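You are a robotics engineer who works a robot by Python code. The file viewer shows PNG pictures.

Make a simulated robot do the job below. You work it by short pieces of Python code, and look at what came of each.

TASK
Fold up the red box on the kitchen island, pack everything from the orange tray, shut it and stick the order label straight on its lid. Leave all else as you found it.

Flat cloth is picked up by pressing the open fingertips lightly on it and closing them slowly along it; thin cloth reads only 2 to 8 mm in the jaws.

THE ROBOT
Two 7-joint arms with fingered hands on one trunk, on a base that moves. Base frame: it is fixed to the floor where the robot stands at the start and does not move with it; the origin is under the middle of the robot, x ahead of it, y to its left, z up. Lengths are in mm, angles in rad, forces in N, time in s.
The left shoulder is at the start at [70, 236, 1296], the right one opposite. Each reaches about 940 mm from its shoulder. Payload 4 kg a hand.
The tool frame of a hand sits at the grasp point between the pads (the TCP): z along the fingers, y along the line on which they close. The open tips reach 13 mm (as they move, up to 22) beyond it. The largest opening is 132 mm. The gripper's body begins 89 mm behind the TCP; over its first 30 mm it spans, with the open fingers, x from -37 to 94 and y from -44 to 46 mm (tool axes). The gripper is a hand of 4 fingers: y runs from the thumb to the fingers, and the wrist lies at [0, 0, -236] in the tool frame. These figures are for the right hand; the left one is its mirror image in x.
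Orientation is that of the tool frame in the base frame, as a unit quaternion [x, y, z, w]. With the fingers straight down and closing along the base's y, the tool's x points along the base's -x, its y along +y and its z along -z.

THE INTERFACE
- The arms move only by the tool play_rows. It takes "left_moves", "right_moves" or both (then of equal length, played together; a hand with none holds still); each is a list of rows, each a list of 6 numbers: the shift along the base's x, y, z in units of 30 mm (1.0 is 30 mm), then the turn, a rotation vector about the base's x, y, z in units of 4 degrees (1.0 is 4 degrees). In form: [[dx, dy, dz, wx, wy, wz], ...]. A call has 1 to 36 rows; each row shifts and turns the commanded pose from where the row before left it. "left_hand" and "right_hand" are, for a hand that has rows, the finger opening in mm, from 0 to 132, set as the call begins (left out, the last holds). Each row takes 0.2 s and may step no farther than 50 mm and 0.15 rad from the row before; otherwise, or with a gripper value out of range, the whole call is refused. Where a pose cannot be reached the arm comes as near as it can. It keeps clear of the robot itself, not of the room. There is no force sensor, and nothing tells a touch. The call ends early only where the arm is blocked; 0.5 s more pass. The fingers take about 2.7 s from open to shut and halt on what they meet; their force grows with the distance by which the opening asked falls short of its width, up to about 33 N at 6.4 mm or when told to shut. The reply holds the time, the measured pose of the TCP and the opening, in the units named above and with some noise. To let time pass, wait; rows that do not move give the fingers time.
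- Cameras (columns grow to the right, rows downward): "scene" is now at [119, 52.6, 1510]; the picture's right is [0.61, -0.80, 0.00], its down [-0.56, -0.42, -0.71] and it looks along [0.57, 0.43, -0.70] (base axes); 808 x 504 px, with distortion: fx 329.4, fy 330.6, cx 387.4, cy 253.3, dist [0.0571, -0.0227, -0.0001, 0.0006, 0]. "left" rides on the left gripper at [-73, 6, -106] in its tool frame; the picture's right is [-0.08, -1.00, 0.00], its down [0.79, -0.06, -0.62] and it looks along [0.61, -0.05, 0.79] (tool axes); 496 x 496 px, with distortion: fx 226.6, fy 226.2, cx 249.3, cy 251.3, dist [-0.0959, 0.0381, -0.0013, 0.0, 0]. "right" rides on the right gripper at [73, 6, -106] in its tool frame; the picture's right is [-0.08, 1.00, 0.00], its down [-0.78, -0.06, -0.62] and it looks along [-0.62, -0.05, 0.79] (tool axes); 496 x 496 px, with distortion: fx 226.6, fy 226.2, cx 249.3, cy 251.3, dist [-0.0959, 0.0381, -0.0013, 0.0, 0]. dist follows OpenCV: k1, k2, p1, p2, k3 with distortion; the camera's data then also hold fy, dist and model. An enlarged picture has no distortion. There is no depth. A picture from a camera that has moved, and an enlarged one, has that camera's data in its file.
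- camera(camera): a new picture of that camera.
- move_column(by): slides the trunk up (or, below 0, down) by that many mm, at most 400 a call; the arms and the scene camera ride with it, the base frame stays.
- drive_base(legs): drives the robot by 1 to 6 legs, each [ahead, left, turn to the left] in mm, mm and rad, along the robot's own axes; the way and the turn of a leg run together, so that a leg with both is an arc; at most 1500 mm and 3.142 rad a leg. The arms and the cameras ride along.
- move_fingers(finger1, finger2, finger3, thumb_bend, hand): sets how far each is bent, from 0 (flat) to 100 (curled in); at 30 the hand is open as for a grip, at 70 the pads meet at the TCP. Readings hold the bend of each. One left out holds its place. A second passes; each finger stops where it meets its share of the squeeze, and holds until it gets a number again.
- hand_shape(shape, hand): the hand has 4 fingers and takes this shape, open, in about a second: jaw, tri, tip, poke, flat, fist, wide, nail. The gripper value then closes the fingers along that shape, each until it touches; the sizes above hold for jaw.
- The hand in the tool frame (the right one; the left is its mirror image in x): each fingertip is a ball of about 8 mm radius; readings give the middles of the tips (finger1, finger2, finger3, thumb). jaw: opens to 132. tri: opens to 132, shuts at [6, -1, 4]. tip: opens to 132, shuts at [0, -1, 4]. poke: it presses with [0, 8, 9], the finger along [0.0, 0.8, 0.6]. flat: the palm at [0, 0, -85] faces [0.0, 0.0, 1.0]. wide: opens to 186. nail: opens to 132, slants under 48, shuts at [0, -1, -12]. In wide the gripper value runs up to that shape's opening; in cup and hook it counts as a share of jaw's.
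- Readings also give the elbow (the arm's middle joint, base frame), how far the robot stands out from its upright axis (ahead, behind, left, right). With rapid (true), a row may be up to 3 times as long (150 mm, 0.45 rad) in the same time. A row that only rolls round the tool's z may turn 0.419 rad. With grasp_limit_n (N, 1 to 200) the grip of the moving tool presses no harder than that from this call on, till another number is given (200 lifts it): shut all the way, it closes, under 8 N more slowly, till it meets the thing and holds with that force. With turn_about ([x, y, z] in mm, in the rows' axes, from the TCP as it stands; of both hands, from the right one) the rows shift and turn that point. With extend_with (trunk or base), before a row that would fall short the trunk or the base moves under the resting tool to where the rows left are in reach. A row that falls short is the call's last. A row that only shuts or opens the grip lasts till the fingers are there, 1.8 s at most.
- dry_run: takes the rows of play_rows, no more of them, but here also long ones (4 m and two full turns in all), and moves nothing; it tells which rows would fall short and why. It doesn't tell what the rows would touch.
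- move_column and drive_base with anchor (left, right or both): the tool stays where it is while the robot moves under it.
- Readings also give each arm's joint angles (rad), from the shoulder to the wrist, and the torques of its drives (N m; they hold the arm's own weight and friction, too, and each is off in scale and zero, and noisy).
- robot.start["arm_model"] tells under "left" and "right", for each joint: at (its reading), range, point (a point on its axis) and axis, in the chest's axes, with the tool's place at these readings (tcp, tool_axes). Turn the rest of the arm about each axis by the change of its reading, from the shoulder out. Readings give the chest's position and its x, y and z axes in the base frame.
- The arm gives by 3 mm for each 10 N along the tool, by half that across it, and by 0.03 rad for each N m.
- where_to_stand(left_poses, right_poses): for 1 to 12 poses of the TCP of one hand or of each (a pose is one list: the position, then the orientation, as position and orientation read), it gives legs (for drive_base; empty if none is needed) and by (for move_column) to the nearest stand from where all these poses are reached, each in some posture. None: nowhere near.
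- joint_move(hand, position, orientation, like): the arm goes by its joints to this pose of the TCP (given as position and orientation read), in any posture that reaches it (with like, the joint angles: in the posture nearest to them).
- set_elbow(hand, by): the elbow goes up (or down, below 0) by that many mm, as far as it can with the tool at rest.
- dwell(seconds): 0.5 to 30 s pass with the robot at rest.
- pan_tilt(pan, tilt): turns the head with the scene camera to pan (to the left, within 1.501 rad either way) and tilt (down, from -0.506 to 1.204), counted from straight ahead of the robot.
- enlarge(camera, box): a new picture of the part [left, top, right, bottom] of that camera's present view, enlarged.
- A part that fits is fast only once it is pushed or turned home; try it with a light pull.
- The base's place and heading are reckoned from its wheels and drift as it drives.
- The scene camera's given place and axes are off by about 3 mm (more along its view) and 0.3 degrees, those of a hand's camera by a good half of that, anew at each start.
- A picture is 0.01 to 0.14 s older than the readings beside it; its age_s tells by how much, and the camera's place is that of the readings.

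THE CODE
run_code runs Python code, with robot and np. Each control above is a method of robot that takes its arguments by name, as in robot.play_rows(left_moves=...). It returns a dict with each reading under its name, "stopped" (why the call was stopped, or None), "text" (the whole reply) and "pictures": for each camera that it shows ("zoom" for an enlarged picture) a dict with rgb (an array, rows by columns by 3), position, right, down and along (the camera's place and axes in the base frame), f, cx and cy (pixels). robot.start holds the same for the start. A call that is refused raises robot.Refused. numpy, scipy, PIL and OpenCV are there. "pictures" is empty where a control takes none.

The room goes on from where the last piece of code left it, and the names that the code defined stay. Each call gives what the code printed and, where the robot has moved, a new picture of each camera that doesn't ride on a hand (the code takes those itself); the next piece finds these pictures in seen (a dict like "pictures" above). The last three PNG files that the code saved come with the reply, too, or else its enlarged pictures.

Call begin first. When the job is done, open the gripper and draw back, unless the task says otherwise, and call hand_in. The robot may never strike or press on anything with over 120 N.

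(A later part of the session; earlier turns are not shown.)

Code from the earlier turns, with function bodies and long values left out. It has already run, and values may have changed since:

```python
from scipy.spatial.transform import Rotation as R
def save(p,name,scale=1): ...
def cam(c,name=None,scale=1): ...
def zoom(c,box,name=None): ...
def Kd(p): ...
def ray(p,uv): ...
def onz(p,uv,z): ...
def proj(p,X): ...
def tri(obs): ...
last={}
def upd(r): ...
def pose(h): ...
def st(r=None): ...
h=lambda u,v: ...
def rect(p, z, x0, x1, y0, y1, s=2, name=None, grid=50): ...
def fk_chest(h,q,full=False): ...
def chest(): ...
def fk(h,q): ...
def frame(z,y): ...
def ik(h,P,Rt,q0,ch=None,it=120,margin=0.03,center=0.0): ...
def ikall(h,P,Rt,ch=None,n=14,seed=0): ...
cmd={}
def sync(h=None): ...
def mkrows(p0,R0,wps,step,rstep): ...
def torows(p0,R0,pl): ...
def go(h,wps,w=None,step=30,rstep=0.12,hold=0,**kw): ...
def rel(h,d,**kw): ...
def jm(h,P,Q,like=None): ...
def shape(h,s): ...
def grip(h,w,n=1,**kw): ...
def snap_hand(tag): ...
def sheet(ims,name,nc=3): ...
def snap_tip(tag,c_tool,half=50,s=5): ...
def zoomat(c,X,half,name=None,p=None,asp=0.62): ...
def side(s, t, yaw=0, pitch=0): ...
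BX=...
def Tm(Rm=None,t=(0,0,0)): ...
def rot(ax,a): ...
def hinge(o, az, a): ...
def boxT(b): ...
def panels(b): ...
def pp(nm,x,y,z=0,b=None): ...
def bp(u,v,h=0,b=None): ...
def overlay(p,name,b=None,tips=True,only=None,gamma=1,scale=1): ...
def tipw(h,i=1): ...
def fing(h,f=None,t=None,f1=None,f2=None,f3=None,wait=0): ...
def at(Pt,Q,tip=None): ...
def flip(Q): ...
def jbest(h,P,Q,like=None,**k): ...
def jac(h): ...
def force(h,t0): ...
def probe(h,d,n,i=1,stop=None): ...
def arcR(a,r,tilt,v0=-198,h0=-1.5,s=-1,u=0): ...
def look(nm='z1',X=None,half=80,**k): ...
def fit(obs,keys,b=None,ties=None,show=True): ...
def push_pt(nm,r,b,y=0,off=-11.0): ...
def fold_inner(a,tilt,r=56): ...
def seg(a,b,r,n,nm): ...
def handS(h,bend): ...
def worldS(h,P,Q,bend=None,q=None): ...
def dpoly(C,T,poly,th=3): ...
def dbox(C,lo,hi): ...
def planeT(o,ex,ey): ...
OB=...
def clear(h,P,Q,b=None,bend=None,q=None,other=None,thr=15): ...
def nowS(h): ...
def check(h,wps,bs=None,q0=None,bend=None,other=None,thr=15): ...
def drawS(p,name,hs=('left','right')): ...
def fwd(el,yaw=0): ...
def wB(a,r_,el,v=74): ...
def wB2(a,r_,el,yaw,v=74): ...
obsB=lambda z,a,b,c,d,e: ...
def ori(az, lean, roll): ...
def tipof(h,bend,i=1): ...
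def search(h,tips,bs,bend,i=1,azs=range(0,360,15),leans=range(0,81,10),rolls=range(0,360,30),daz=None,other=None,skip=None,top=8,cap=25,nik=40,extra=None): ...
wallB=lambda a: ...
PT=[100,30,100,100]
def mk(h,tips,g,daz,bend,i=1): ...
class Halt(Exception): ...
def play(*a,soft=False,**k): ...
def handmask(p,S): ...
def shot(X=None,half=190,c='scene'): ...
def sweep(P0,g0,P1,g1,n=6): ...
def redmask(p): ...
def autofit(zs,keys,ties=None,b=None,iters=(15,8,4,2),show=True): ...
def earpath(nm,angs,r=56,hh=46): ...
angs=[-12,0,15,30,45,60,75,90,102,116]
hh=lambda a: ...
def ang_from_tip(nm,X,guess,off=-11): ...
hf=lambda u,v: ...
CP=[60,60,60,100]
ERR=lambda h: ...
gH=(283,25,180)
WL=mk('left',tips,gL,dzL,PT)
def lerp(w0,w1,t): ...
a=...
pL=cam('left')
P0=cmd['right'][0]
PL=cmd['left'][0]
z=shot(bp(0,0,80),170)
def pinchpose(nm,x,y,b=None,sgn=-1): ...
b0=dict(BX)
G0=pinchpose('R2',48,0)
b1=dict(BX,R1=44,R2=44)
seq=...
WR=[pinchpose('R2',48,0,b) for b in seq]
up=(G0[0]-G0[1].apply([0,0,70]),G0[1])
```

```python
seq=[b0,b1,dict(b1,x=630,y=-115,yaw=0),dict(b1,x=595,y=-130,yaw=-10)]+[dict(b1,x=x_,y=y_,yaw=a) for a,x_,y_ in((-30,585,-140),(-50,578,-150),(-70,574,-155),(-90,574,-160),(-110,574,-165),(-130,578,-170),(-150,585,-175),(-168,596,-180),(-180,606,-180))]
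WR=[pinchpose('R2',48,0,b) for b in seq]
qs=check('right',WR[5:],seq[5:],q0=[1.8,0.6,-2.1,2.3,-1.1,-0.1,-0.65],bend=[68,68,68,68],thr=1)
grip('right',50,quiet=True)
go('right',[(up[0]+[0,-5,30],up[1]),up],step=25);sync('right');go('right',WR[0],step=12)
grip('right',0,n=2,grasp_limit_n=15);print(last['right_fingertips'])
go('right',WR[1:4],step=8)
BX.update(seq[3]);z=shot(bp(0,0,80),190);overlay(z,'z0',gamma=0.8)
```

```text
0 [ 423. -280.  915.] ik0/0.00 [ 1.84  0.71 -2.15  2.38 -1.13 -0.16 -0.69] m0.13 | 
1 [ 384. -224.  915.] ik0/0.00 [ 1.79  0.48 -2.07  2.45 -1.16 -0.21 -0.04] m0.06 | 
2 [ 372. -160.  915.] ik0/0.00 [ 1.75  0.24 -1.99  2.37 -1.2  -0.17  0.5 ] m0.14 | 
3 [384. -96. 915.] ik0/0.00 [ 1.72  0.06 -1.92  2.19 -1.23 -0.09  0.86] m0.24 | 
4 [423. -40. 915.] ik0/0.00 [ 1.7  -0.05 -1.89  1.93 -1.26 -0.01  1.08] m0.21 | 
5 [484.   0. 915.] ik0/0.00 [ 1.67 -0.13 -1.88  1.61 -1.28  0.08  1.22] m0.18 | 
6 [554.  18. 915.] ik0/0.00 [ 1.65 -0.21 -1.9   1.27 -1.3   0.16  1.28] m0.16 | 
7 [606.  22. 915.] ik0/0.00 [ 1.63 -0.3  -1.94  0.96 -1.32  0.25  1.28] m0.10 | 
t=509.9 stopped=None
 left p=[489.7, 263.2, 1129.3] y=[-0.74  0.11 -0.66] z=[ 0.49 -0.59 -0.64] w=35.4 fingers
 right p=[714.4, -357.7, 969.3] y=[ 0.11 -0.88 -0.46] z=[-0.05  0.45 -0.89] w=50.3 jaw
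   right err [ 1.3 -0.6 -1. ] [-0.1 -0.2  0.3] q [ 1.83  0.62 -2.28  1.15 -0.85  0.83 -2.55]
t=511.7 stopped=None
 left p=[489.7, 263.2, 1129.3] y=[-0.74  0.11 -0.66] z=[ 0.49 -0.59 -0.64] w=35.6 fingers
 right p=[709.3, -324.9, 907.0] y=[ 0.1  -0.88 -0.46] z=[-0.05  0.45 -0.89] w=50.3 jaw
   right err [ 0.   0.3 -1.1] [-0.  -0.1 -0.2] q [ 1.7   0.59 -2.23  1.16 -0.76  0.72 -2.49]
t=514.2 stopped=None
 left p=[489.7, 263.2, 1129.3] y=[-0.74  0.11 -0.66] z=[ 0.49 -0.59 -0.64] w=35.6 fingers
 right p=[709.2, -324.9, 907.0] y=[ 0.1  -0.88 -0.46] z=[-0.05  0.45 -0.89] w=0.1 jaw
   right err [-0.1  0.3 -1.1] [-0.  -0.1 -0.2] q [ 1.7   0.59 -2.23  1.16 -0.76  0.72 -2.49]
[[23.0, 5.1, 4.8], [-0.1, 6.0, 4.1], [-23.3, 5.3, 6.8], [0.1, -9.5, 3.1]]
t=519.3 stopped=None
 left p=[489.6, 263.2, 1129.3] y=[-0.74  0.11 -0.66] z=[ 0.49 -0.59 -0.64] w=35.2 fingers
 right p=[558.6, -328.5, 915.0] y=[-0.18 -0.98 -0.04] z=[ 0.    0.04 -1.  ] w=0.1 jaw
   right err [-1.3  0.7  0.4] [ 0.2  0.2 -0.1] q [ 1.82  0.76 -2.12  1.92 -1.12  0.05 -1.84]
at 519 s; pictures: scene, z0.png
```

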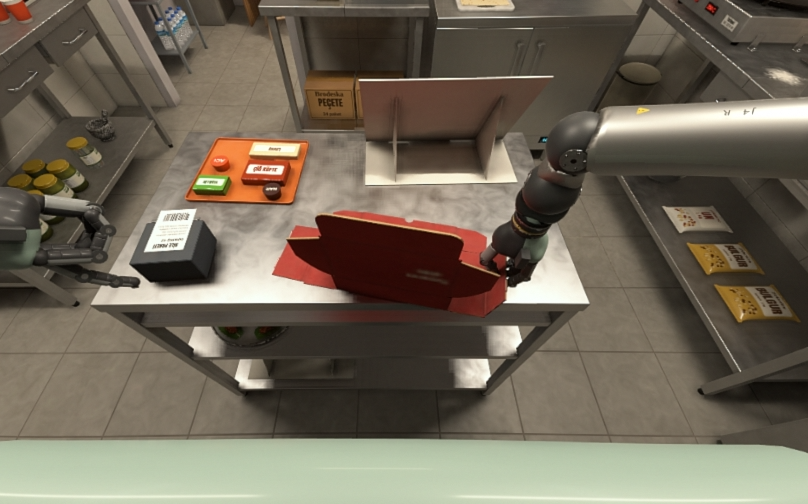

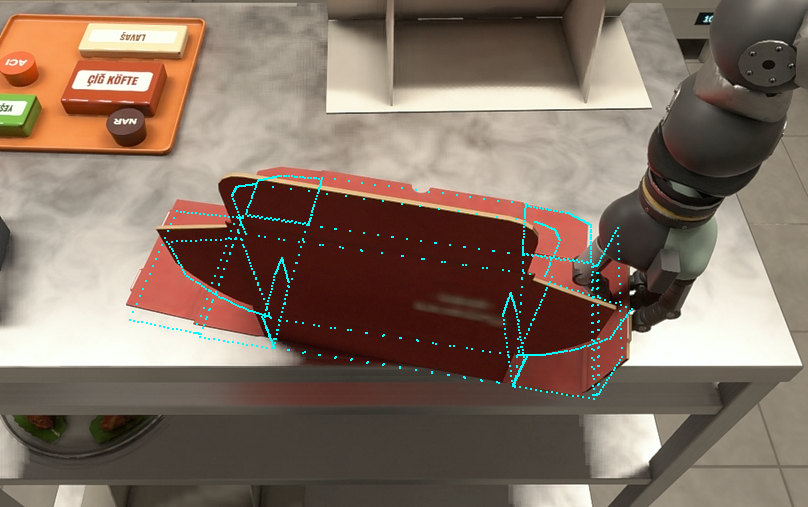

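```python
autofit(z,['x','y','z','yaw','roll','B'],iters=(15,10,6,3,2));overlay(z,'z0',gamma=0.8)
go('right',WR[4:6],step=10)
BX.update(seq[5]);z=shot(bp(0,0,80),190);autofit(z,['x','y','yaw'],iters=(20,10,6,3,2));overlay(z,'z1',gamma=0.8);print({k:seq[5][k] for k in('x','y','yaw')})
```

```text
{'x': 601.8, 'y': -123.3, 'z': 866.5, 'yaw': -12.2, 'roll': 0.2, 'B': 78.2} n 250 med 0.44 inl 0.83
t=523.0 stopped=None
 left p=[489.7, 263.4, 1129.2] y=[-0.74  0.11 -0.66] z=[ 0.49 -0.59 -0.64] w=35.4 fingers
 right p=[421.8, -278.0, 915.3] y=[-0.77 -0.64 -0.04] z=[ 0.03  0.03 -1.  ] w=0.1 jaw
   right err [-1.2  2.   0.7] [ 0.2 -0.1 -0.2] q [ 1.74  0.75 -2.05  2.39 -1.2  -0.2  -0.7 ]
{'x': 582.4, 'y': -137.5, 'yaw': -48.7} n 310 med 0.72 inl 0.78
{'x': 578, 'y': -150, 'yaw': -50}
at 523 s; pictures: scene, z0.png, z1.png
```

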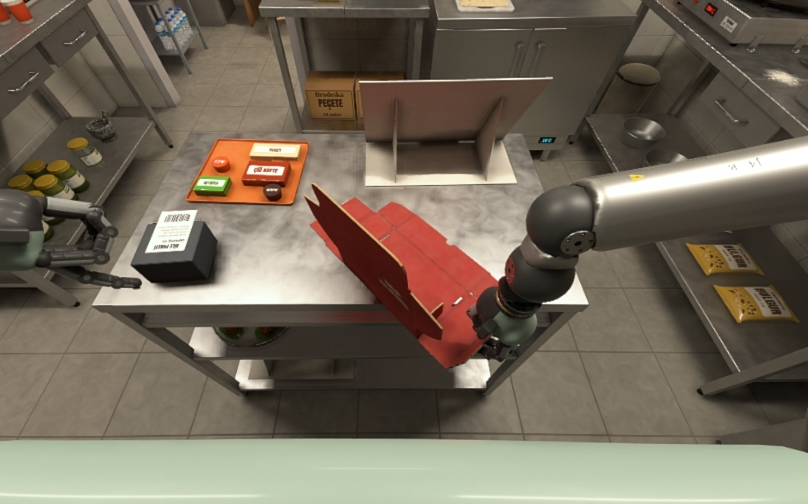

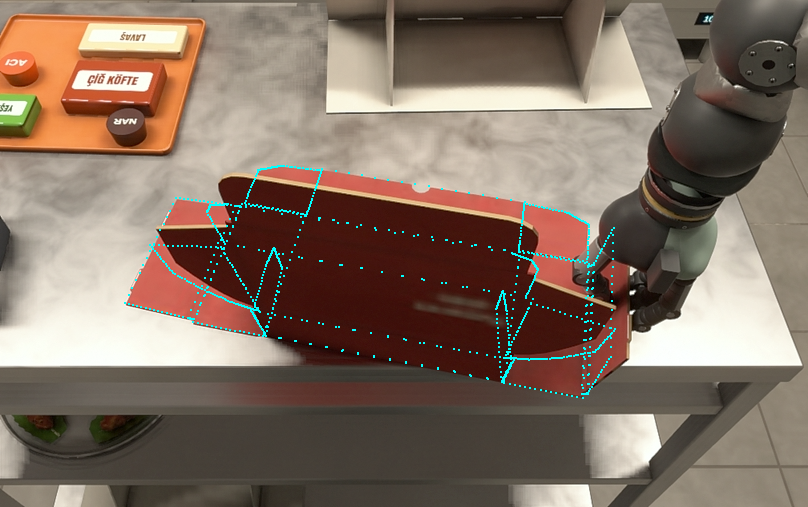

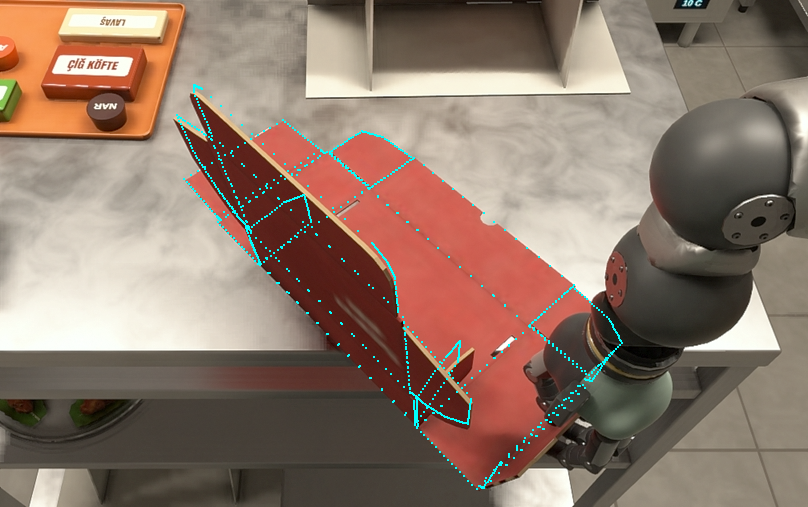

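```python
WR2=[(P+[-9,0,0],Q) for P,Q in WR]
pl=mkrows(*cmd['right'],WR2[6:9],10,0.1);print(len(pl),robot.dry_run(right_moves=torows(*cmd['right'],pl[:36]))['text'][:300])
go('right',WR2[6],step=10)
BX.update(seq[6],B=83);z=shot(bp(0,0,80),190);autofit(z,['x','y','yaw'],iters=(20,10,6,3,2));overlay(z,'z0',gamma=0.8);print(pp('L2',70,72.8),pp('L2',70,-72.8))
go('right',WR2[7:9],step=10)
BX.update(seq[8],B=83);z=shot(bp(0,0,80),190);autofit(z,['x','y','yaw'],iters=(20,10,6,3,2));overlay(z,'z1',gamma=0.8);print(pp('L2',70,72.8),pp('L2',70,-72.8))
```

```text
22 every row is in reach
right fingertips at the last pose, as now bent (base frame): [[361.0, -115.0, 910.0], [367.0, -93.0, 910.0], [376.0, -72.0, 909.0], [382.0, -98.0, 911.0]]
t=525.4 stopped=None
 left p=[489.6, 263.3, 1129.3] y=[-0.74  0.11 -0.66] z=[ 0.49 -0.59 -0.64] w=35.6 fingers
 right p=[374.3, -223.4, 914.0] y=[-0.94 -0.34 -0.03] z=[ 0.03  0.01 -1.  ] w=0.1 jaw
   right err [-0.6  0.8 -0.6] [-0.2 -0.  -0.4] q [ 1.71  0.49 -2.    2.48 -1.24 -0.24  0.01]
{'x': 573.9, 'y': -143.9, 'yaw': -68.8} n 266 med 0.72 inl 0.89
[801.78   22.461 863.3  ] [ 854.353 -113.316  863.3  ]
t=528.7 stopped=None
 left p=[489.8, 263.4, 1129.2] y=[-0.74  0.11 -0.66] z=[ 0.49 -0.59 -0.64] w=35.8 fingers
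 right p=[372.8, -94.5, 914.3] y=[-0.94  0.35 -0.03] z=[ 0.03 -0.01 -1.  ] w=0.1 jaw
   right err [-2.1  1.3 -0.3] [ 0.   0.  -0.5] q [ 1.75  0.04 -1.95  2.23 -1.19 -0.1   0.92]
{'x': 580.1, 'y': -161.7, 'yaw': -108.3} n 121 med 2.61 inl 0.39
[ 861.801 -178.336  863.3  ] [ 815.983 -316.539  863.3  ]
at 529 s; pictures: scene, z0.png, z1.png
```

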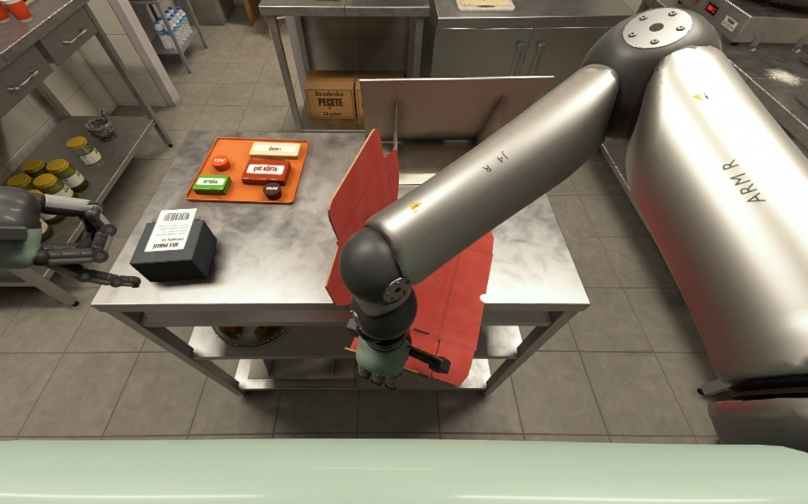

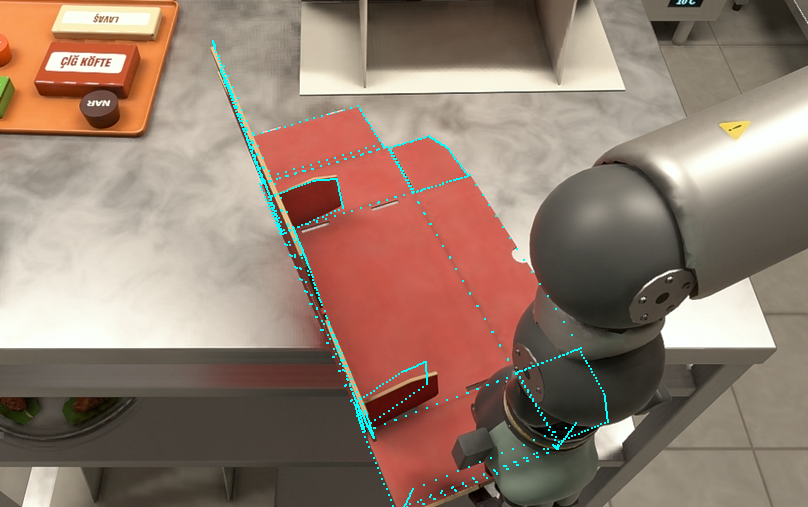

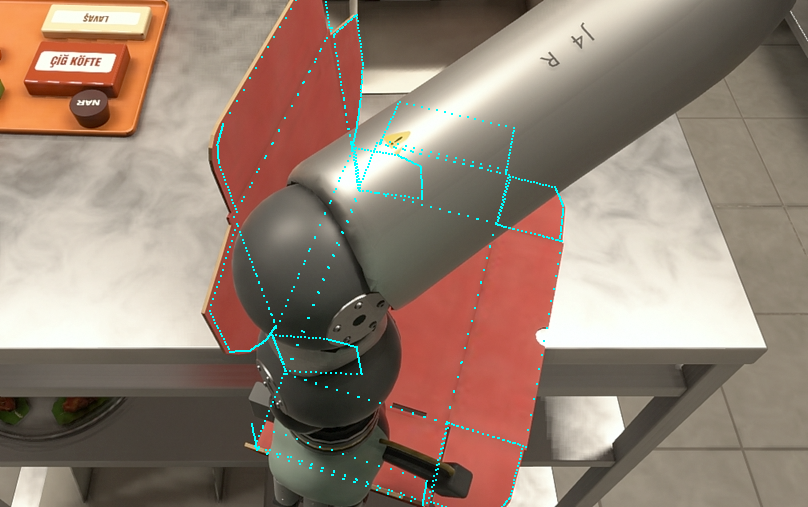

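```python
BX['eBR']=88
go('right',[WR2[9],WR2[10],WR[11]]+[(WR[12][0]+[0,0,0],R.from_euler('z',-1.5,degrees=True)*WR[12][1])],step=10)
grip('right',50,n=2,quiet=True)
rel('right',(0,0,70),step=15,quiet=True)
BX.update(seq[12],B=83,eBR=88,y=-193)
P0=cmd['right'][0]
path=[(np.array([540,-40,1010.]),ori(250,10,180)),(np.array([520,-250,1040.]),ori(250,20,180)),(np.array([520,-480,1060.]),ori(250,20,180))]
check('right',path,thr=30);go('right',path,step=30)
z=shot(bp(0,0,80),190);autofit(z,['x','y','yaw','B','R1'],{'R2':'R1'},iters=(20,10,6,3,2));overlay(z,'z1',gamma=0.8)
```

```text
t=535.0 stopped=None
 left p=[489.8, 263.5, 1129.1] y=[-0.74  0.11 -0.66] z=[ 0.49 -0.59 -0.64] w=35.7 fingers
 right p=[604.8, 22.7, 913.1] y=[ 0.03  1.   -0.04] z=[-0.   -0.04 -1.  ] w=0.1 jaw
   right err [-1.2  0.4 -1.5] [-0.2  0.1 -0.3] q [ 1.65 -0.29 -1.99  1.02 -1.26  0.28  1.37]
0 [ 540.  -40. 1010.] ik0/0.00 [ 1.79  0.19 -1.75  1.79 -1.23  0.11  1.97] m0.24 | 
1 [ 520. -250. 1040.] ik0/0.00 [ 1.83  0.97 -1.74  2.24 -1.17  0.12  1.65] m0.27 | 
2 [ 520. -480. 1060.] ik0/0.00 [ 1.95  1.43 -1.78  1.97 -1.43  0.33  0.93] m0.04 | 
t=543.5 stopped=None
 left p=[490.5, 262.0, 1128.5] y=[-0.74  0.11 -0.66] z=[ 0.49 -0.59 -0.64] w=35.9 fingers
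 right p=[520.4, -478.8, 1061.9] y=[0.33 0.88 0.34] z=[ 0.12  0.32 -0.94] w=48.8 jaw
   right err [0.4 1.2 1.9] [-0.1  0.1 -0.3] q [ 1.97  1.44 -1.81  1.99 -1.41  0.32  0.95]
{'x': 601.9, 'y': -191.7, 'yaw': -181.9, 'B': 80.2, 'R1': 33.1} n 356 med 0.68 inl 0.92
at 544 s; pictures: scene, z1.png
```

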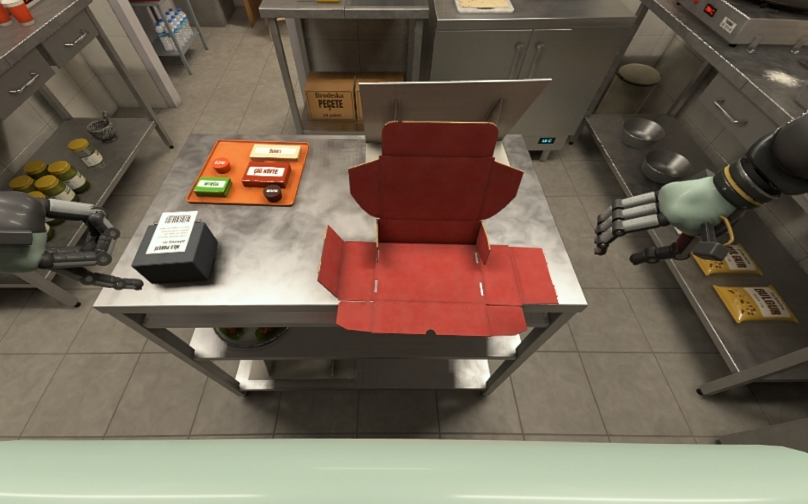

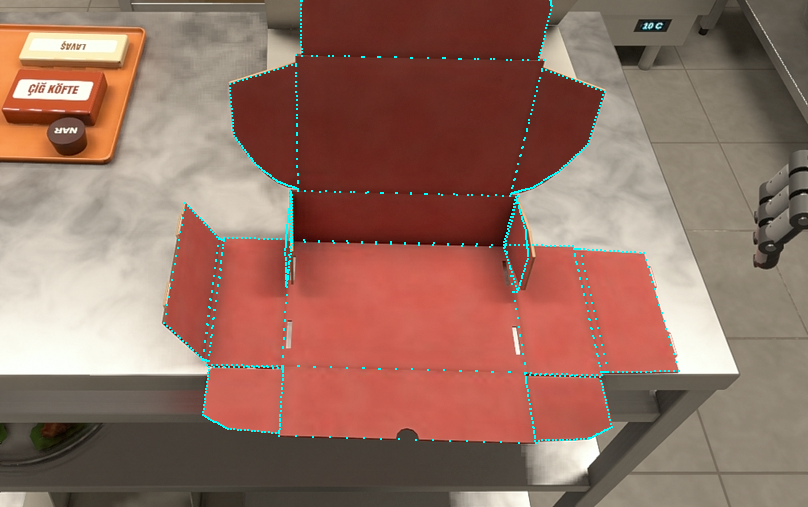

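```python
r=upd(robot.drive_base(legs=[[0,-88,0]]));sync();print(last['robot x, y, heading'])
upd(robot.pan_tilt(pan=0,tilt=0.9))
BX['eBL']=83
z=shot(bp(0,0,80),170);autofit(z,['x','y','yaw','B','R1'],{'R2':'R1'},iters=(10,6,3,2));overlay(z,'z1',gamma=0.8)
print('left hold');res=search('left',[bp(12,0,8)]*2,[BX,dict(BX,F=120)],CP,azs=range(60,136,15),leans=(15,25,30),rolls=(180,),skip=('f1tip','f2tip','f3tip','f1d','f2d','f3d'),cap=9)
tips=[];bs=[];aF=(-15,0,20,40,60,80,100,113)
for a in aF:
    b=dict(BX,F=a);tips.append(pp('F',56,14,-11,b));bs.append(dict(b,F=max(a,0)))
print('push');res=search('right',tips,bs,PT,azs=range(180,256,15),leans=range(70,121,10),top=10,cap=12,nik=80)
```

```text
[69.5, -187.9, -0.005]
{'x': 602.8, 'y': -192.1, 'yaw': -182.0, 'B': 80.2, 'R1': 32.9} n 350 med 0.77 inl 0.85
left hold
((60, 30, 180), np.float64(2.2), np.float64(0.28), array([ 1.31,  0.37, -1.62,  1.22, -1.18,  0.32,  0.32]))
((75, 30, 180), np.float64(-1.3), np.float64(0.43), array([ 1.27,  0.5 , -1.61,  1.44, -1.04,  0.19,  0.65]))
((105, 15, 180), np.float64(-1.7), np.float64(0.47), array([ 1.48,  0.43, -1.86,  1.69, -1.  , -0.1 ,  1.49]))
((60, 25, 180), np.float64(0.0), np.float64(0.26), array([ 1.33,  0.36, -1.62,  1.26, -1.21,  0.23,  0.38]))
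((75, 25, 180), np.float64(-2.3), np.float64(0.37), array([ 1.3 ,  0.47, -1.61,  1.46, -1.1 ,  0.12,  0.7 ]))
((90, 15, 180), np.float64(-3.0), np.float64(0.54), array([ 1.6 ,  0.37, -2.02,  1.63, -0.88,  0.08,  1.26]))
((90, 25, 180), np.float64(-3.2), np.float64(0.57), array([ 1.53,  0.5 , -2.  ,  1.66, -0.73,  0.1 ,  1.16]))
((90, 30, 180), np.float64(-3.4), np.float64(0.58), array([ 1.49,  0.55, -1.99,  1.66, -0.65,  0.13,  1.11]))
push
((210, 120, 270), np.float64(10.6), np.float64(0.46), array([-0.14,  0.24, -1.15,  1.4 ,  0.88,  0.87,  1.93]))
((225, 120, 270), np.float64(10.4), np.float64(0.66), array([-0.05,  0.42, -1.23,  1.48,  0.77,  0.89,  2.04]))
((210, 110, 240), np.float64(10.2), np.float64(0.48), array([-0.07,  0.3 , -1.27,  1.42,  0.95,  0.64,  1.45]))
((225, 110, 240), np.float64(10.0), np.float64(0.62), array([ 0.03,  0.48, -1.35,  1.5 ,  0.81,  0.69,  1.55]))
((240, 120, 270), np.float64(8.7), np.float64(0.78), array([ 0.06,  0.55, -1.29,  1.5 ,  0.64,  0.98,  2.17]))
((225, 120, 240), np.float64(8.5), np.float64(0.5), array([ 0.  ,  0.32, -1.25,  1.27,  0.87,  0.95,  1.66]))
((240, 110, 240), np.float64(8.3), np.float64(0.76), array([ 0.15,  0.6 , -1.42,  1.51,  0.66,  0.8 ,  1.66]))
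((195, 120, 300), np.float64(8.1), np.float64(0.37), array([-0.28,  0.11, -1.02,  1.49,  0.87,  0.88,  2.23]))
((210, 120, 300), np.float64(7.9), np.float64(0.54), array([-0.21,  0.34, -1.1 ,  1.6 ,  0.77,  0.83,  2.34]))
((195, 110, 270), np.float64(7.6), np.float64(0.39), array([-0.22,  0.13, -1.14,  1.48,  0.98,  0.64,  1.74]))
at 546 s; pictures: scene, z1.png
```

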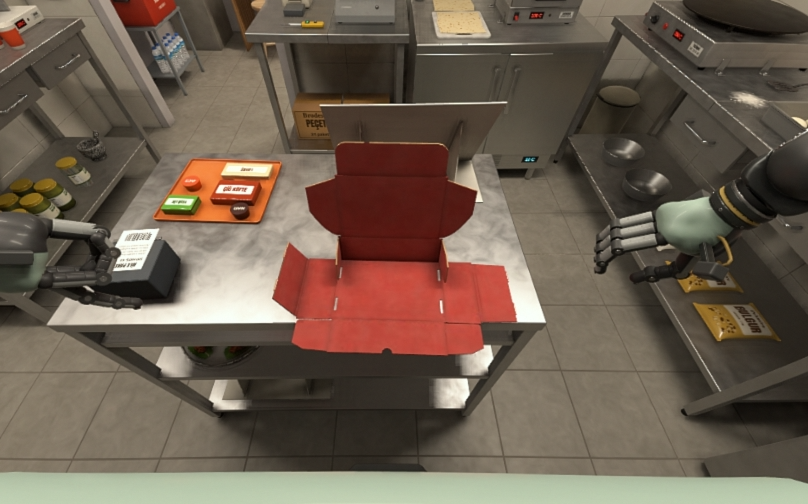

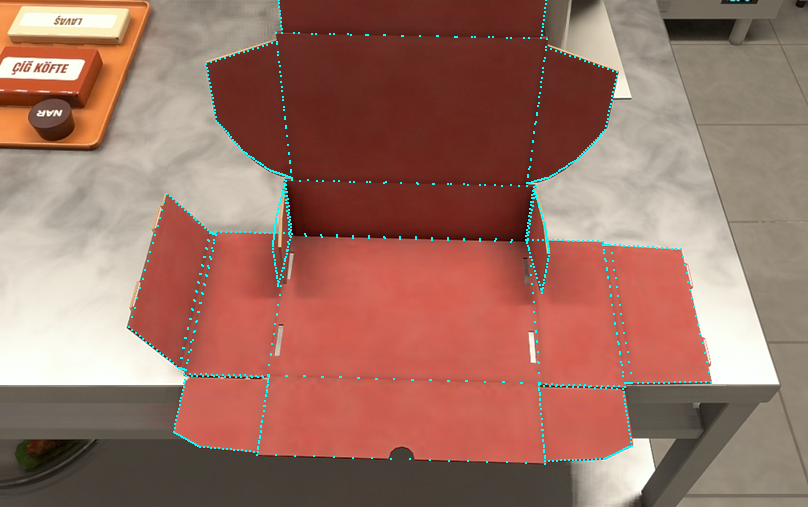

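```python
fing('left',f=60,wait=1.5)
gH=(85,22,180);wH=[at(bp(2,12,h_),ori(*gH)) for h_ in(130,25,1.5)]
PL=cmd['left'][0]
pathL=sweep(PL,(130,50,330),(560,40,1090),(100,35,240),3)+sweep((560,40,1090),(100,35,240),wH[0][0],gH,3)+wH[:2]
check('left',pathL+[at(bp(2,12,8),ori(*gH))],[BX]*len(pathL)+[dict(BX,F=116)],bend=CP,thr=20)
go('left',pathL,step=30);sync('left');go('left',wH[2],step=5)
fing('right',t=100,wait=1.5);fing('right',f1=100,f2=30,f3=100,wait=1.5)
gF=(220,115,270);WF=mk('right',tips,gF,[0]*8,PT)
P0=cmd['right'][0]
pathR=sweep(P0,(250,20,180),(470,-520,980),(240,70,250),3)+sweep((470,-520,980),(240,70,250),(410,-400,800),gF,3)+[(WF[0][0]+[-30,-50,-15],WF[0][1]),WF[0]]
check('right',pathR,bend=PT,thr=25)
```

```text
left bend [60.0, 60.0, 60.0, 100.0] [[-23.2, 24.2, 5.7], [0.0, 25.5, 6.5], [22.0, 24.0, 5.3], [-0.3, 23.3, -47.1]]
0 [ 512.  128. 1116.] ik0/0.00 [ 1.58  1.73 -1.43  2.2  -0.97  0.46 -0.89] m0.31 | 
1 [ 536.   84. 1103.] ik0/0.00 [ 1.58  1.49 -1.41  2.11 -1.08  0.44 -0.43] m0.38 | 
2 [ 560.   40. 1090.] ik0/0.00 [ 1.58  1.25 -1.42  2.   -1.2   0.42  0.  ] m0.27 | 
3 [ 574.  -33. 1056.] ik0/0.00 [ 1.55  1.02 -1.44  1.96 -1.2   0.29  0.41] m0.27 | 
4 [ 588. -106. 1022.] ik0/0.00 [ 1.52  0.76 -1.48  1.84 -1.23  0.19  0.77] m0.24 | 
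5 [ 603. -179.  989.] ik0/0.00 [ 1.49  0.49 -1.51  1.65 -1.26  0.12  1.08] m0.21 | 
6 [ 603. -179.  989.] ik0/0.00 [ 1.49  0.49 -1.51  1.65 -1.26  0.12  1.08] m0.21 | 
7 [ 603. -179.  884.] ik0/0.00 [ 1.33  0.46 -1.61  1.53 -1.1   0.02  0.95] m0.36 | base/f1tip:17
8 [ 603. -179.  867.] ik0/0.00 [ 1.31  0.45 -1.62  1.51 -1.08  0.01  0.92] m0.39 | base/f1tip:-0 table/f1tip:3 F/f1p:11
t=555.2 stopped=None
 left p=[603.2, -175.5, 885.0] y=[-0.08 -0.92  0.37] z=[-0.04 -0.37 -0.93] w=40.9 fingers
 right p=[519.4, -568.3, 1061.3] y=[0.33 0.88 0.34] z=[ 0.12  0.32 -0.94] w=48.8 jaw
   left err [0.7 3.6 1.4] [ 0.2  0.3 -0.2] q [ 1.39  0.46 -1.67  1.56 -1.07  0.05  0.98]
t=556.9 stopped=None
 left p=[604.5, -178.5, 866.4] y=[-0.08 -0.92  0.39] z=[-0.03 -0.39 -0.92] w=40.9 fingers
 right p=[518.9, -567.8, 1061.2] y=[0.33 0.88 0.34] z=[ 0.12  0.32 -0.94] w=48.8 jaw
   left err [2.  0.6 6.3] [-1.   0.   0.2] q [ 1.35  0.46 -1.68  1.53 -1.02  0.04  0.95]
right bend [55.0, 55.0, 55.0, 100.0] [[22.2, 33.2, 6.5], [-0.4, 33.5, 5.6], [-23.0, 33.2, 6.4], [-0.1, 24.9, -37.6]]
right bend [96.0, 30.0, 96.0, 100.0] [[23.4, -23.5, -36.1], [0.3, 73.2, 5.1], [-22.7, -22.6, -34.9], [0.2, 25.0, -41.1]]
0 [ 503. -552. 1033.] ik0/0.00 [ 1.9   1.66 -1.89  2.05 -1.1   0.41  1.3 ] m0.36 | 
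1 [ 486. -536. 1007.] ik0/0.00 [ 1.82  1.82 -2.06  2.06 -0.74  0.52  1.64] m0.45 | 
2 [ 470. -520.  980.] ik0/0.00 [ 1.85  1.89 -2.4   2.01 -0.33  0.69  1.99] m0.16 | 
3 [ 450. -480.  920.] ik0/0.00 [ 1.13  1.38 -2.53  1.83  1.01  0.63  2.42] m0.03 | 
4 [ 430. -440.  860.] ik0/0.00 [ 0.3   1.02 -1.87  1.44  1.44  0.66  2.66] m0.03 | 
5 [ 410. -400.  800.] ik0/0.00 [-0.21  0.38 -0.73  0.87  1.33  1.42  2.97] m0.03 | 
6 [ 391. -198.  821.] ik0/0.00 [-0.02  0.32 -1.49  1.07  1.39  0.85  2.49] m0.08 | 
7 [ 421. -148.  836.] ik0/0.00 [ 0.06  0.26 -1.55  1.1   1.31  0.75  2.39] m0.16 | F/f2tip:14
at 563 s; pictures: scene
```

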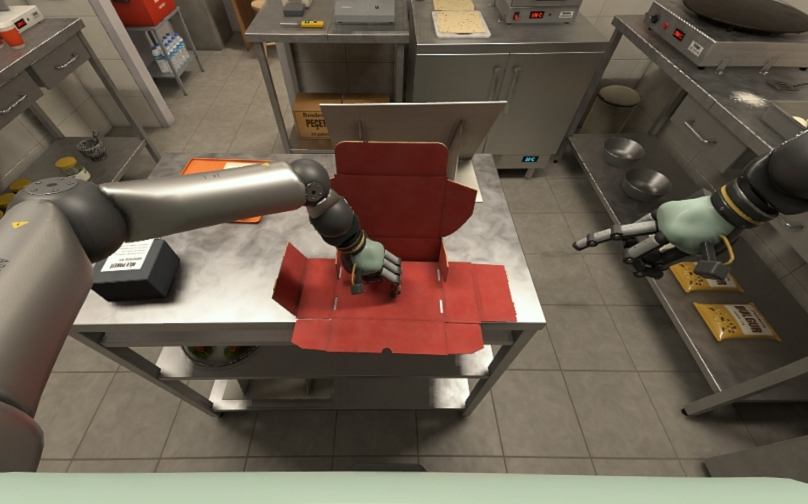

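```python
go('right',pathR[:3],step=30,quiet=True)
r=upd(robot.set_elbow(hand='right',by=-250));print(r['stopped'],last['right_joint angles'],last['right_elbow'])
go('right',pathR[3:],step=30);sync('right')
go('right',WF[0:4],step=7)
BX['F']=40;z=shot(bp(0,0,40),170);autofit(z,['x','y','yaw','F'],iters=(10,6,3,2));overlay(z,'z1',gamma=0.8);print(ang_from_tip('F',tipw('right'),40))
```

```text
None [2.738, 2.466, -2.443, 1.906, -1.454, 0.4, 1.632] [59.8, -657.5, 1053.9]
t=577.9 stopped=None
 left p=[604.8, -178.9, 866.1] y=[-0.08 -0.92  0.39] z=[-0.03 -0.39 -0.92] w=40.6 fingers
 right p=[420.1, -146.5, 837.7] y=[ 0.64 -0.77  0.  ] z=[0.69 0.58 0.42] w=36.8 fingers
   right err [-0.6  1.3  1.7] [-0.2 -0.   0. ] q [-0.06  0.3  -1.32  1.21  1.03  0.89  2.2 ]
t=580.4 stopped=None
 left p=[604.4, -180.3, 867.7] y=[-0.08 -0.92  0.39] z=[-0.03 -0.39 -0.92] w=40.6 fingers
 right p=[421.1, -149.0, 886.4] y=[ 0.64 -0.77 -0.02] z=[0.7  0.58 0.42] w=36.6 fingers
   right err [-2.2 -1.1 -2. ] [ 0.5  0.8 -0.1] q [-0.01  0.42 -1.41  1.47  1.01  0.73  2.1 ]
{'x': 604.2, 'y': -192.8, 'yaw': -181.9, 'F': 29.5} n 286 med 0.92 inl 0.72
35.151479852998925
at 581 s; pictures: scene, z1.png
```

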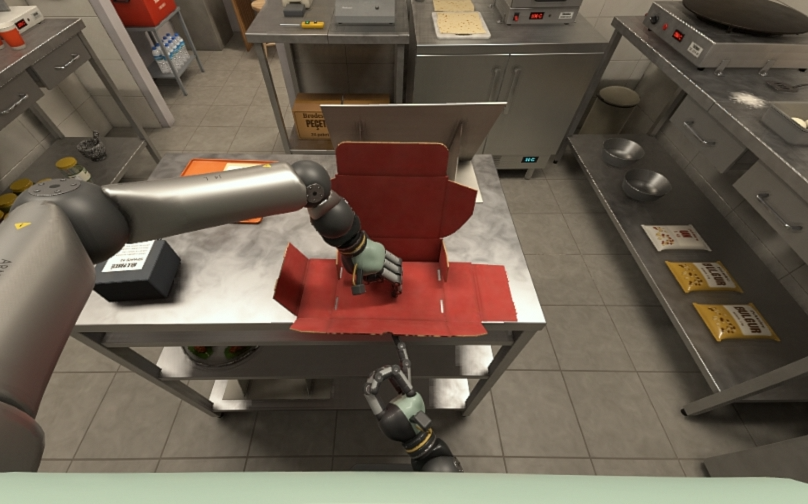

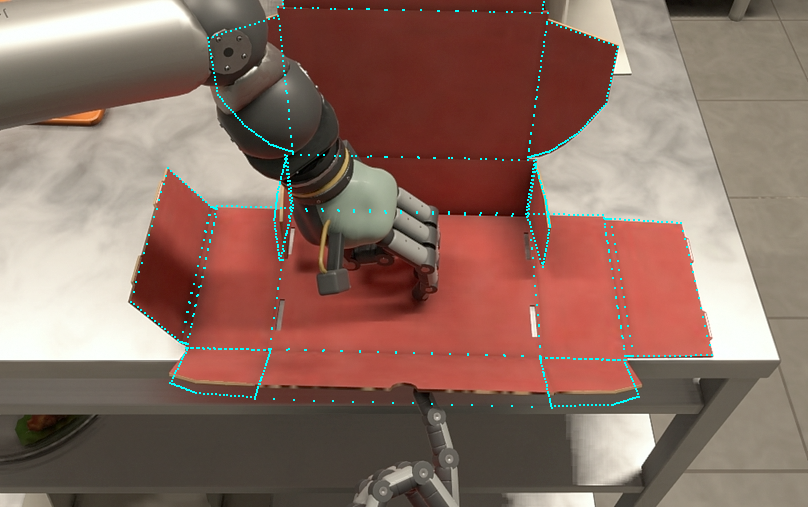

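```python
def wF(a,lean): return at(pp('F',55,18,-11,dict(BX,F=a)),ori(215,lean,270),tipof('right',PT))
go('right',[wF(60,108),wF(80,100),wF(100,92),wF(110,88)],step=7);a=ang_from_tip('F',tipw('right'),110);print(a)
BX['F']=a;z=shot(bp(0,0,40),170);overlay(z,'z0',gamma=0.8)
upd(robot.dwell(seconds=13))
go('right',[wF(95,92),wF(80,92),wF(60,92)],step=7,quiet=True)
BX['F']=88;z=shot(bp(0,0,40),170);overlay(z,'z1',gamma=0.8)
```

```text
t=583.8 stopped=None
 left p=[605.2, -179.3, 867.1] y=[-0.07 -0.92  0.39] z=[-0.03 -0.39 -0.92] w=40.9 fingers
 right p=[485.9, -152.6, 917.9] y=[ 0.57 -0.82  0.  ] z=[ 0.82  0.57 -0.03] w=37.0 fingers
   right err [-2.1 -1.8  1. ] [ 0.1 -0.1 -0.4] q [ 0.11  0.62 -1.43  2.    0.82 -0.06  1.83]
105.40010554881893
at 599 s; pictures: scene, z0.png, z1.png
```

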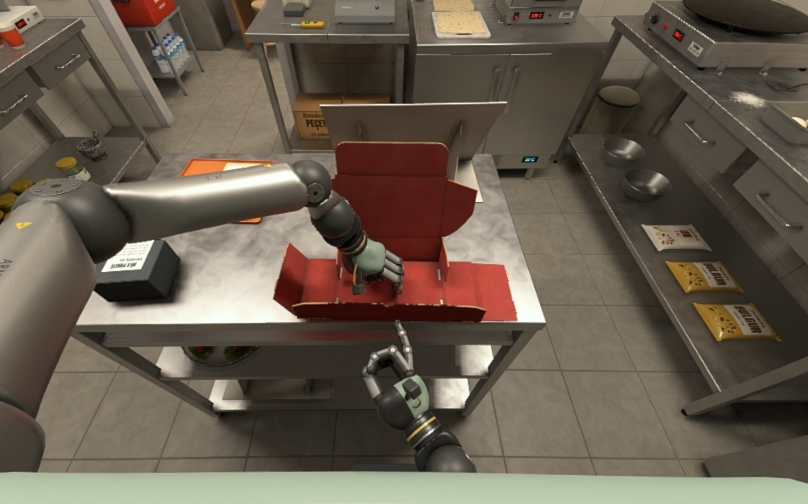

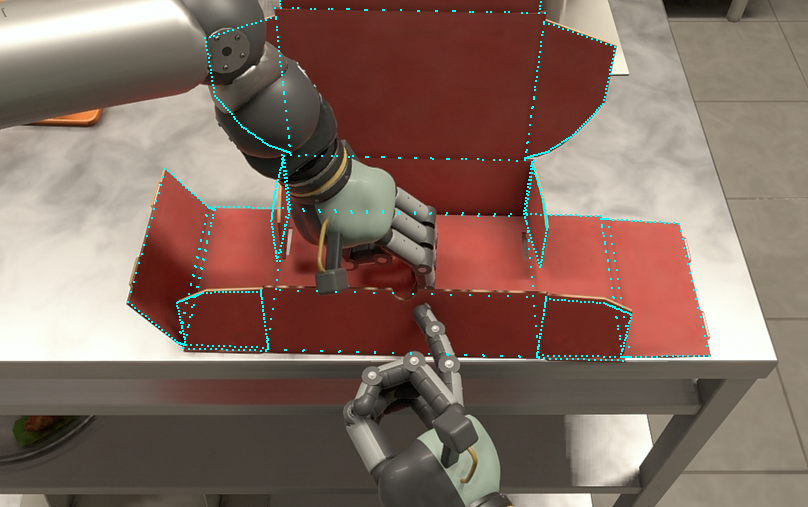

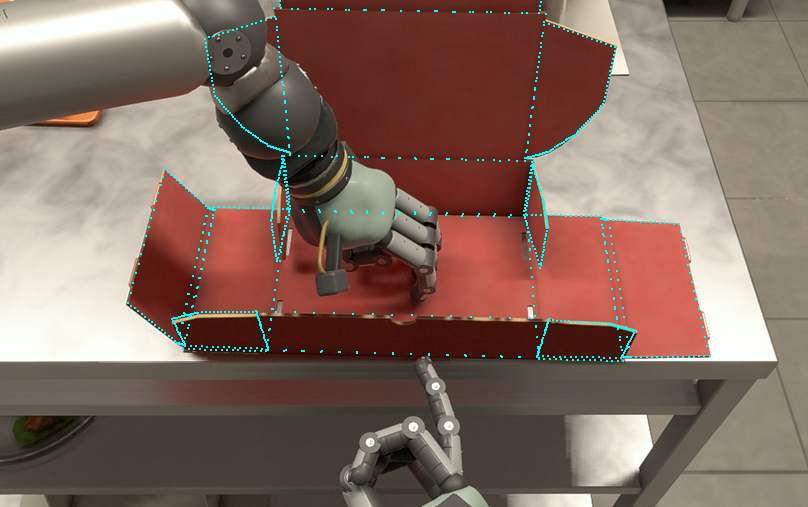

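```python
BX['F']=87
hh=lambda a:np.interp(a,[0,60,116],[24,36,42])
tips,bs=earpath('eFL',angs,58,hh)
dz=[0,0,7,15,24,33,42,50,57,62]
res=search('right',tips,bs,PT,azs=range(195,256,15),leans=range(50,91,10),rolls=range(180,331,30),daz=dz,other=nowS('left'),top=8,cap=12,nik=60)
```

```text
((210, 80, 270), np.float64(12.7), np.float64(0.39), array([ 0.44,  1.21, -1.43,  1.95,  0.26,  0.41,  2.33]))
((240, 70, 270), np.float64(14.6), np.float64(0.34), array([ 0.81,  1.17, -1.41,  1.71, -0.54,  0.78,  2.08]))
((225, 70, 270), np.float64(18.0), np.float64(0.28), array([ 0.59,  1.25, -1.32,  1.91, -0.23,  0.52,  2.27]))
((240, 80, 300), np.float64(14.0), np.float64(0.23), array([ 0.75,  1.15, -1.34,  1.67, -0.47,  0.94,  2.65]))
((240, 90, 300), np.float64(14.7), np.float64(0.23), array([ 0.72,  1.1 , -1.41,  1.56, -0.27,  1.15,  2.71]))
((240, 60, 270), np.float64(13.6), np.float64(0.21), array([ 0.84,  1.19, -1.35,  1.82, -0.68,  0.58,  2.1 ]))
((240, 70, 300), np.float64(13.1), np.float64(0.2), array([ 0.78,  1.17, -1.27,  1.78, -0.62,  0.74,  2.65]))
((225, 60, 270), np.float64(16.7), np.float64(0.18), array([ 0.66,  1.27, -1.28,  2.01, -0.4 ,  0.33,  2.31]))
at 599 s; pictures: none, as the robot has not moved
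```

```python
def do_ear(h,nm,g,dz,peak=110,holdt=10):
    tips,bs=earpath(nm,angs,58,hh);W=mk(h,tips,g,dz,PT)
    go(h,W[0:6],step=6,quiet=True);print(ang_from_tip(nm,tipw(h),60))
    go(h,W[6:9],step=6,quiet=True);a=ang_from_tip(nm,tipw(h),102);print(a)
    if a<peak-2: go(h,lerp(W[8],W[9],min(1.1,(peak-a)/14)),step=6,quiet=True);a=ang_from_tip(nm,tipw(h),110);print(a)
    BX[nm]=a;z=shot(bp(0,0,40),170);overlay(z,'z0',gamma=0.8)
    upd(robot.dwell(seconds=holdt))
    go(h,[W[7],W[6],W[5],W[4]],step=7,quiet=True);BX[nm]=87
gE=(215,76,270);WE=mk('right',tips,gE,dz,PT)
pre=(WE[0][0]+[-35,0,10],WE[0][1])
check('right',[pre]+WE,[BX]+bs,bend=PT,thr=14,other=nowS('left'))
rel('right',(-20,0,0),quiet=True);go('right',[pre,WE[0]],step=25);sync('right')
do_ear('right','eFL',gE,dz)
rel('right',(-10,-20,90),quiet=True)
z=shot(bp(0,0,40),170);overlay(z,'z1',gamma=0.8)
```

```text
0 [ 415. -306.  896.] ik0/0.00 [ 0.    1.11 -1.48  2.24  0.84 -0.03  1.96] m0.27 | 
1 [ 450. -306.  886.] ik0/0.00 [ 0.07  1.08 -1.44  2.18  0.78 -0.07  2.04] m0.34 | eFL/f2tip:12
2 [ 462. -310.  886.] ik0/0.00 [ 0.1   1.09 -1.43  2.17  0.75 -0.08  2.07] m0.35 | eFL/f2tip:-0
3 [ 471. -317.  890.] ik0/0.00 [ 0.18  1.17 -1.42  2.14  0.6   0.01  2.18] m0.37 | eFL/f2tip:0
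4 [ 479. -322.  894.] ik0/0.00 [ 0.27  1.23 -1.4   2.1   0.44  0.13  2.26] m0.41 | eFL/f2tip:0
5 [ 486. -325.  898.] ik0/0.00 [ 0.37  1.25 -1.38  2.03  0.26  0.28  2.31] m0.48 | eFL/f2tip:-0
6 [ 493. -325.  901.] ik0/0.00 [ 0.47  1.24 -1.36  1.95  0.08  0.44  2.32] m0.56 | eFL/f2tip:0
7 [ 499. -324.  903.] ik0/0.00 [ 0.58  1.2  -1.36  1.86 -0.11  0.59  2.29] m0.66 | eFL/f2tip:-0
8 [ 503. -320.  905.] ik0/0.00 [ 0.69  1.14 -1.38  1.76 -0.28  0.71  2.23] m0.75 | eFL/f2tip:-0
9 [ 504. -316.  907.] ik0/0.00 [ 0.79  1.08 -1.42  1.68 -0.42  0.81  2.15] m0.84 | eFL/f2tip:-0
10 [ 503. -309.  908.] ik0/0.00 [ 0.86  1.03 -1.47  1.62 -0.52  0.86  2.09] m0.89 | eFL/f2tip:-0 L2/plate:14
t=602.8 stopped=None
 left p=[603.6, -180.6, 866.4] y=[-0.08 -0.92  0.39] z=[-0.03 -0.39 -0.92] w=40.6 fingers
 right p=[449.5, -306.8, 886.4] y=[ 0.57 -0.82  0.01] z=[ 0.8   0.55 -0.24] w=36.9 fingers
   right err [-1.  -0.8  0.5] [-0.2 -0.2 -0.1] q [ 0.06  1.09 -1.44  2.18  0.78 -0.05  2.04]
61.01246986894658
104.1425753310366
108.45167190200671
at 623 s; pictures: scene, z0.png, z1.png
```

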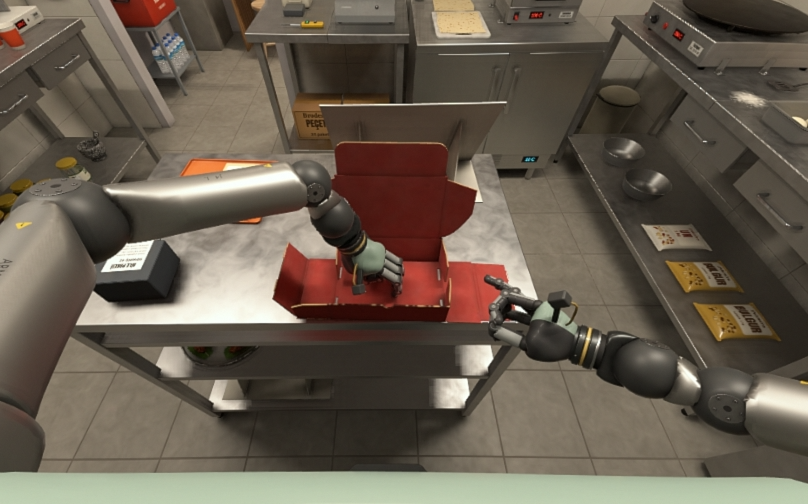

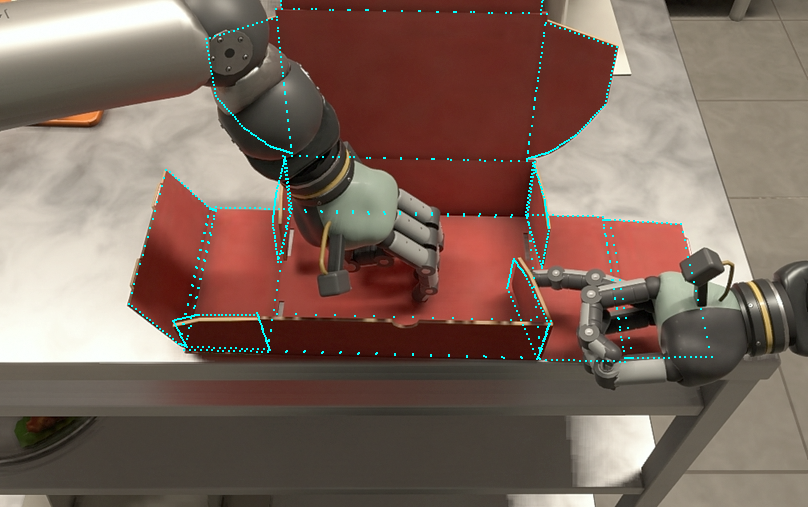

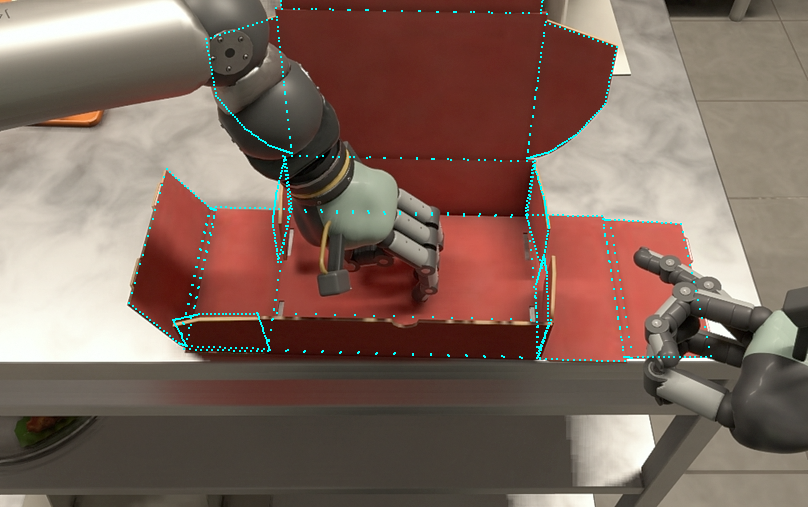

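```python
BX.update(eFL=82,F=85)
rel('left',(0,0,20),quiet=True);sync('left')
gH=(88,22,180)
check('left',[at(bp(0,30,8),ori(*gH))],bend=CP,thr=20)
go('left',at(bp(0,30,20),ori(*gH)),quiet=True);go('left',at(bp(0,30,1.5),ori(*gH)),step=5)
P0=cmd['right'][0]
go('right',[(np.array([560,-480,1030.]),ori(255,60,270))],quiet=True)
fing('right',f=60,wait=1.5)
azR=BX['yaw']+450
go('right',sweep((560,-480,1030),(255,60,270),(590,-480,1020),(azR,35,0),6),step=30);sync('right')
z=shot(bp(0,60,40),170);autofit(z,['x','y','yaw'],iters=(6,3,2));overlay(z,'z1',gamma=0.8)
QR=ori(azR,28,0)
go('right',[at(bp(0,290,30),QR),at(bp(0,290,14),QR)],step=20);sync('right')
go('right',at(bp(0,286,3.5),QR),step=4)
V=R.from_euler('z',BX['yaw'],degrees=True).apply([0,-1,0]);print(V,bp(0,272.5))
probe('right',V*2.5,6)
```

```text
0 [ 604. -198.  867.] ik0/0.00 [ 1.33  0.41 -1.67  1.51 -1.03 -0.    1.02] m0.43 | base/f1tip:-0 table/f1tip:3
t=625.9 stopped=None
 left p=[604.7, -197.6, 867.0] y=[-0.03 -0.92  0.38] z=[-0.01 -0.38 -0.92] w=40.5 fingers
 right p=[477.9, -343.4, 988.6] y=[ 0.86 -0.51 -0.01] z=[ 0.49  0.83 -0.25] w=36.7 fingers
   left err [0.6 0.2 6.9] [-0.4 -0.2 -0.1] q [ 1.33  0.42 -1.66  1.51 -1.03 -0.01  1.01]
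right bend [71.0, 57.0, 71.0, 100.0] [[22.9, 12.5, -4.0], [0.9, 28.4, 7.3], [-23.7, 12.4, -4.8], [-0.3, 28.0, -35.5]]
t=639.5 stopped=None
 left p=[605.2, -197.5, 867.5] y=[-0.04 -0.92  0.39] z=[-0.02 -0.39 -0.92] w=42.2 fingers
 right p=[590.3, -480.0, 1022.8] y=[-0.03 -0.82 -0.58] z=[ 0.02  0.58 -0.82] w=32.7 fingers
   right err [0.3 0.  2.8] [ 0.2  0.  -0. ] q [ 1.43  1.18 -1.41  1.67 -1.28  0.47 -2.55]
{'x': 604.0, 'y': -193.4, 'yaw': -181.7} n 256 med 0.61 inl 0.8
t=641.4 stopped=None
 left p=[605.2, -197.4, 867.5] y=[-0.04 -0.92  0.39] z=[-0.02 -0.39 -0.92] w=42.7 fingers
 right p=[595.8, -465.4, 891.2] y=[-0.03 -0.88 -0.47] z=[ 0.01  0.47 -0.88] w=32.8 fingers
   right err [-0.3 -1.9 -2.3] [-0.1  0.4  0.1] q [ 1.25  1.05 -1.5   1.59 -1.11  0.26 -2.58]
t=642.4 stopped=None
 left p=[605.2, -197.5, 867.5] y=[-0.04 -0.92  0.39] z=[-0.02 -0.39 -0.92] w=41.9 fingers
 right p=[597.8, -458.2, 885.0] y=[-0.03 -0.89 -0.46] z=[ 0.02  0.46 -0.89] w=32.3 fingers
   right err [1.6 1.3 2. ] [-0.3 -0.2 -0.1] q [ 1.23  1.04 -1.5   1.59 -1.09  0.24 -2.58]
[0.029 1.    0.   ] [ 595.988 -465.733  863.3  ]
0 cmdtip [ 595.7 -476.7  866.8] tip [ 598.9 -475.7  867.3] err [ 2.6  0.3 -0.7] f [0.6, 23.8, 4.5] F [0. 0. 0.]
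1 cmdtip [ 595.7 -474.2  866.8] tip [ 596.7 -473.8  867.9] err [0.7 0.7 0.9] f [0.2, 25.2, 4.9] F [ 2.5 -0.9 -0.5]
2 cmdtip [ 595.8 -471.7  866.8] tip [ 597.1 -473.   869.2] err [ 1.1 -1.   2.3] f [0.2, 25.2, 4.9] F [ 1.6 -3.4  0.4]
3 cmdtip [ 595.9 -469.2  866.8] tip [ 597.1 -472.7  869.6] err [ 1.2 -3.1  2.6] f [0.2, 25.2, 4.9] F [-0.9 -7.4  4.5]
4 cmdtip [ 596.  -466.7  866.8] tip [ 597.5 -471.8  870. ] err [ 1.5 -4.6  2.9] f [0.2, 25.2, 4.9] F [  0.  -10.4   3.7]
5 cmdtip [ 596.  -464.2  866.8] tip [ 596.4 -471.1  868.3] err [ 1.  -5.4  1.9] f [-0.4, 26.5, 5.1] F [  1.6 -13.    5.3]
at 646 s; pictures: scene, z1.png
```

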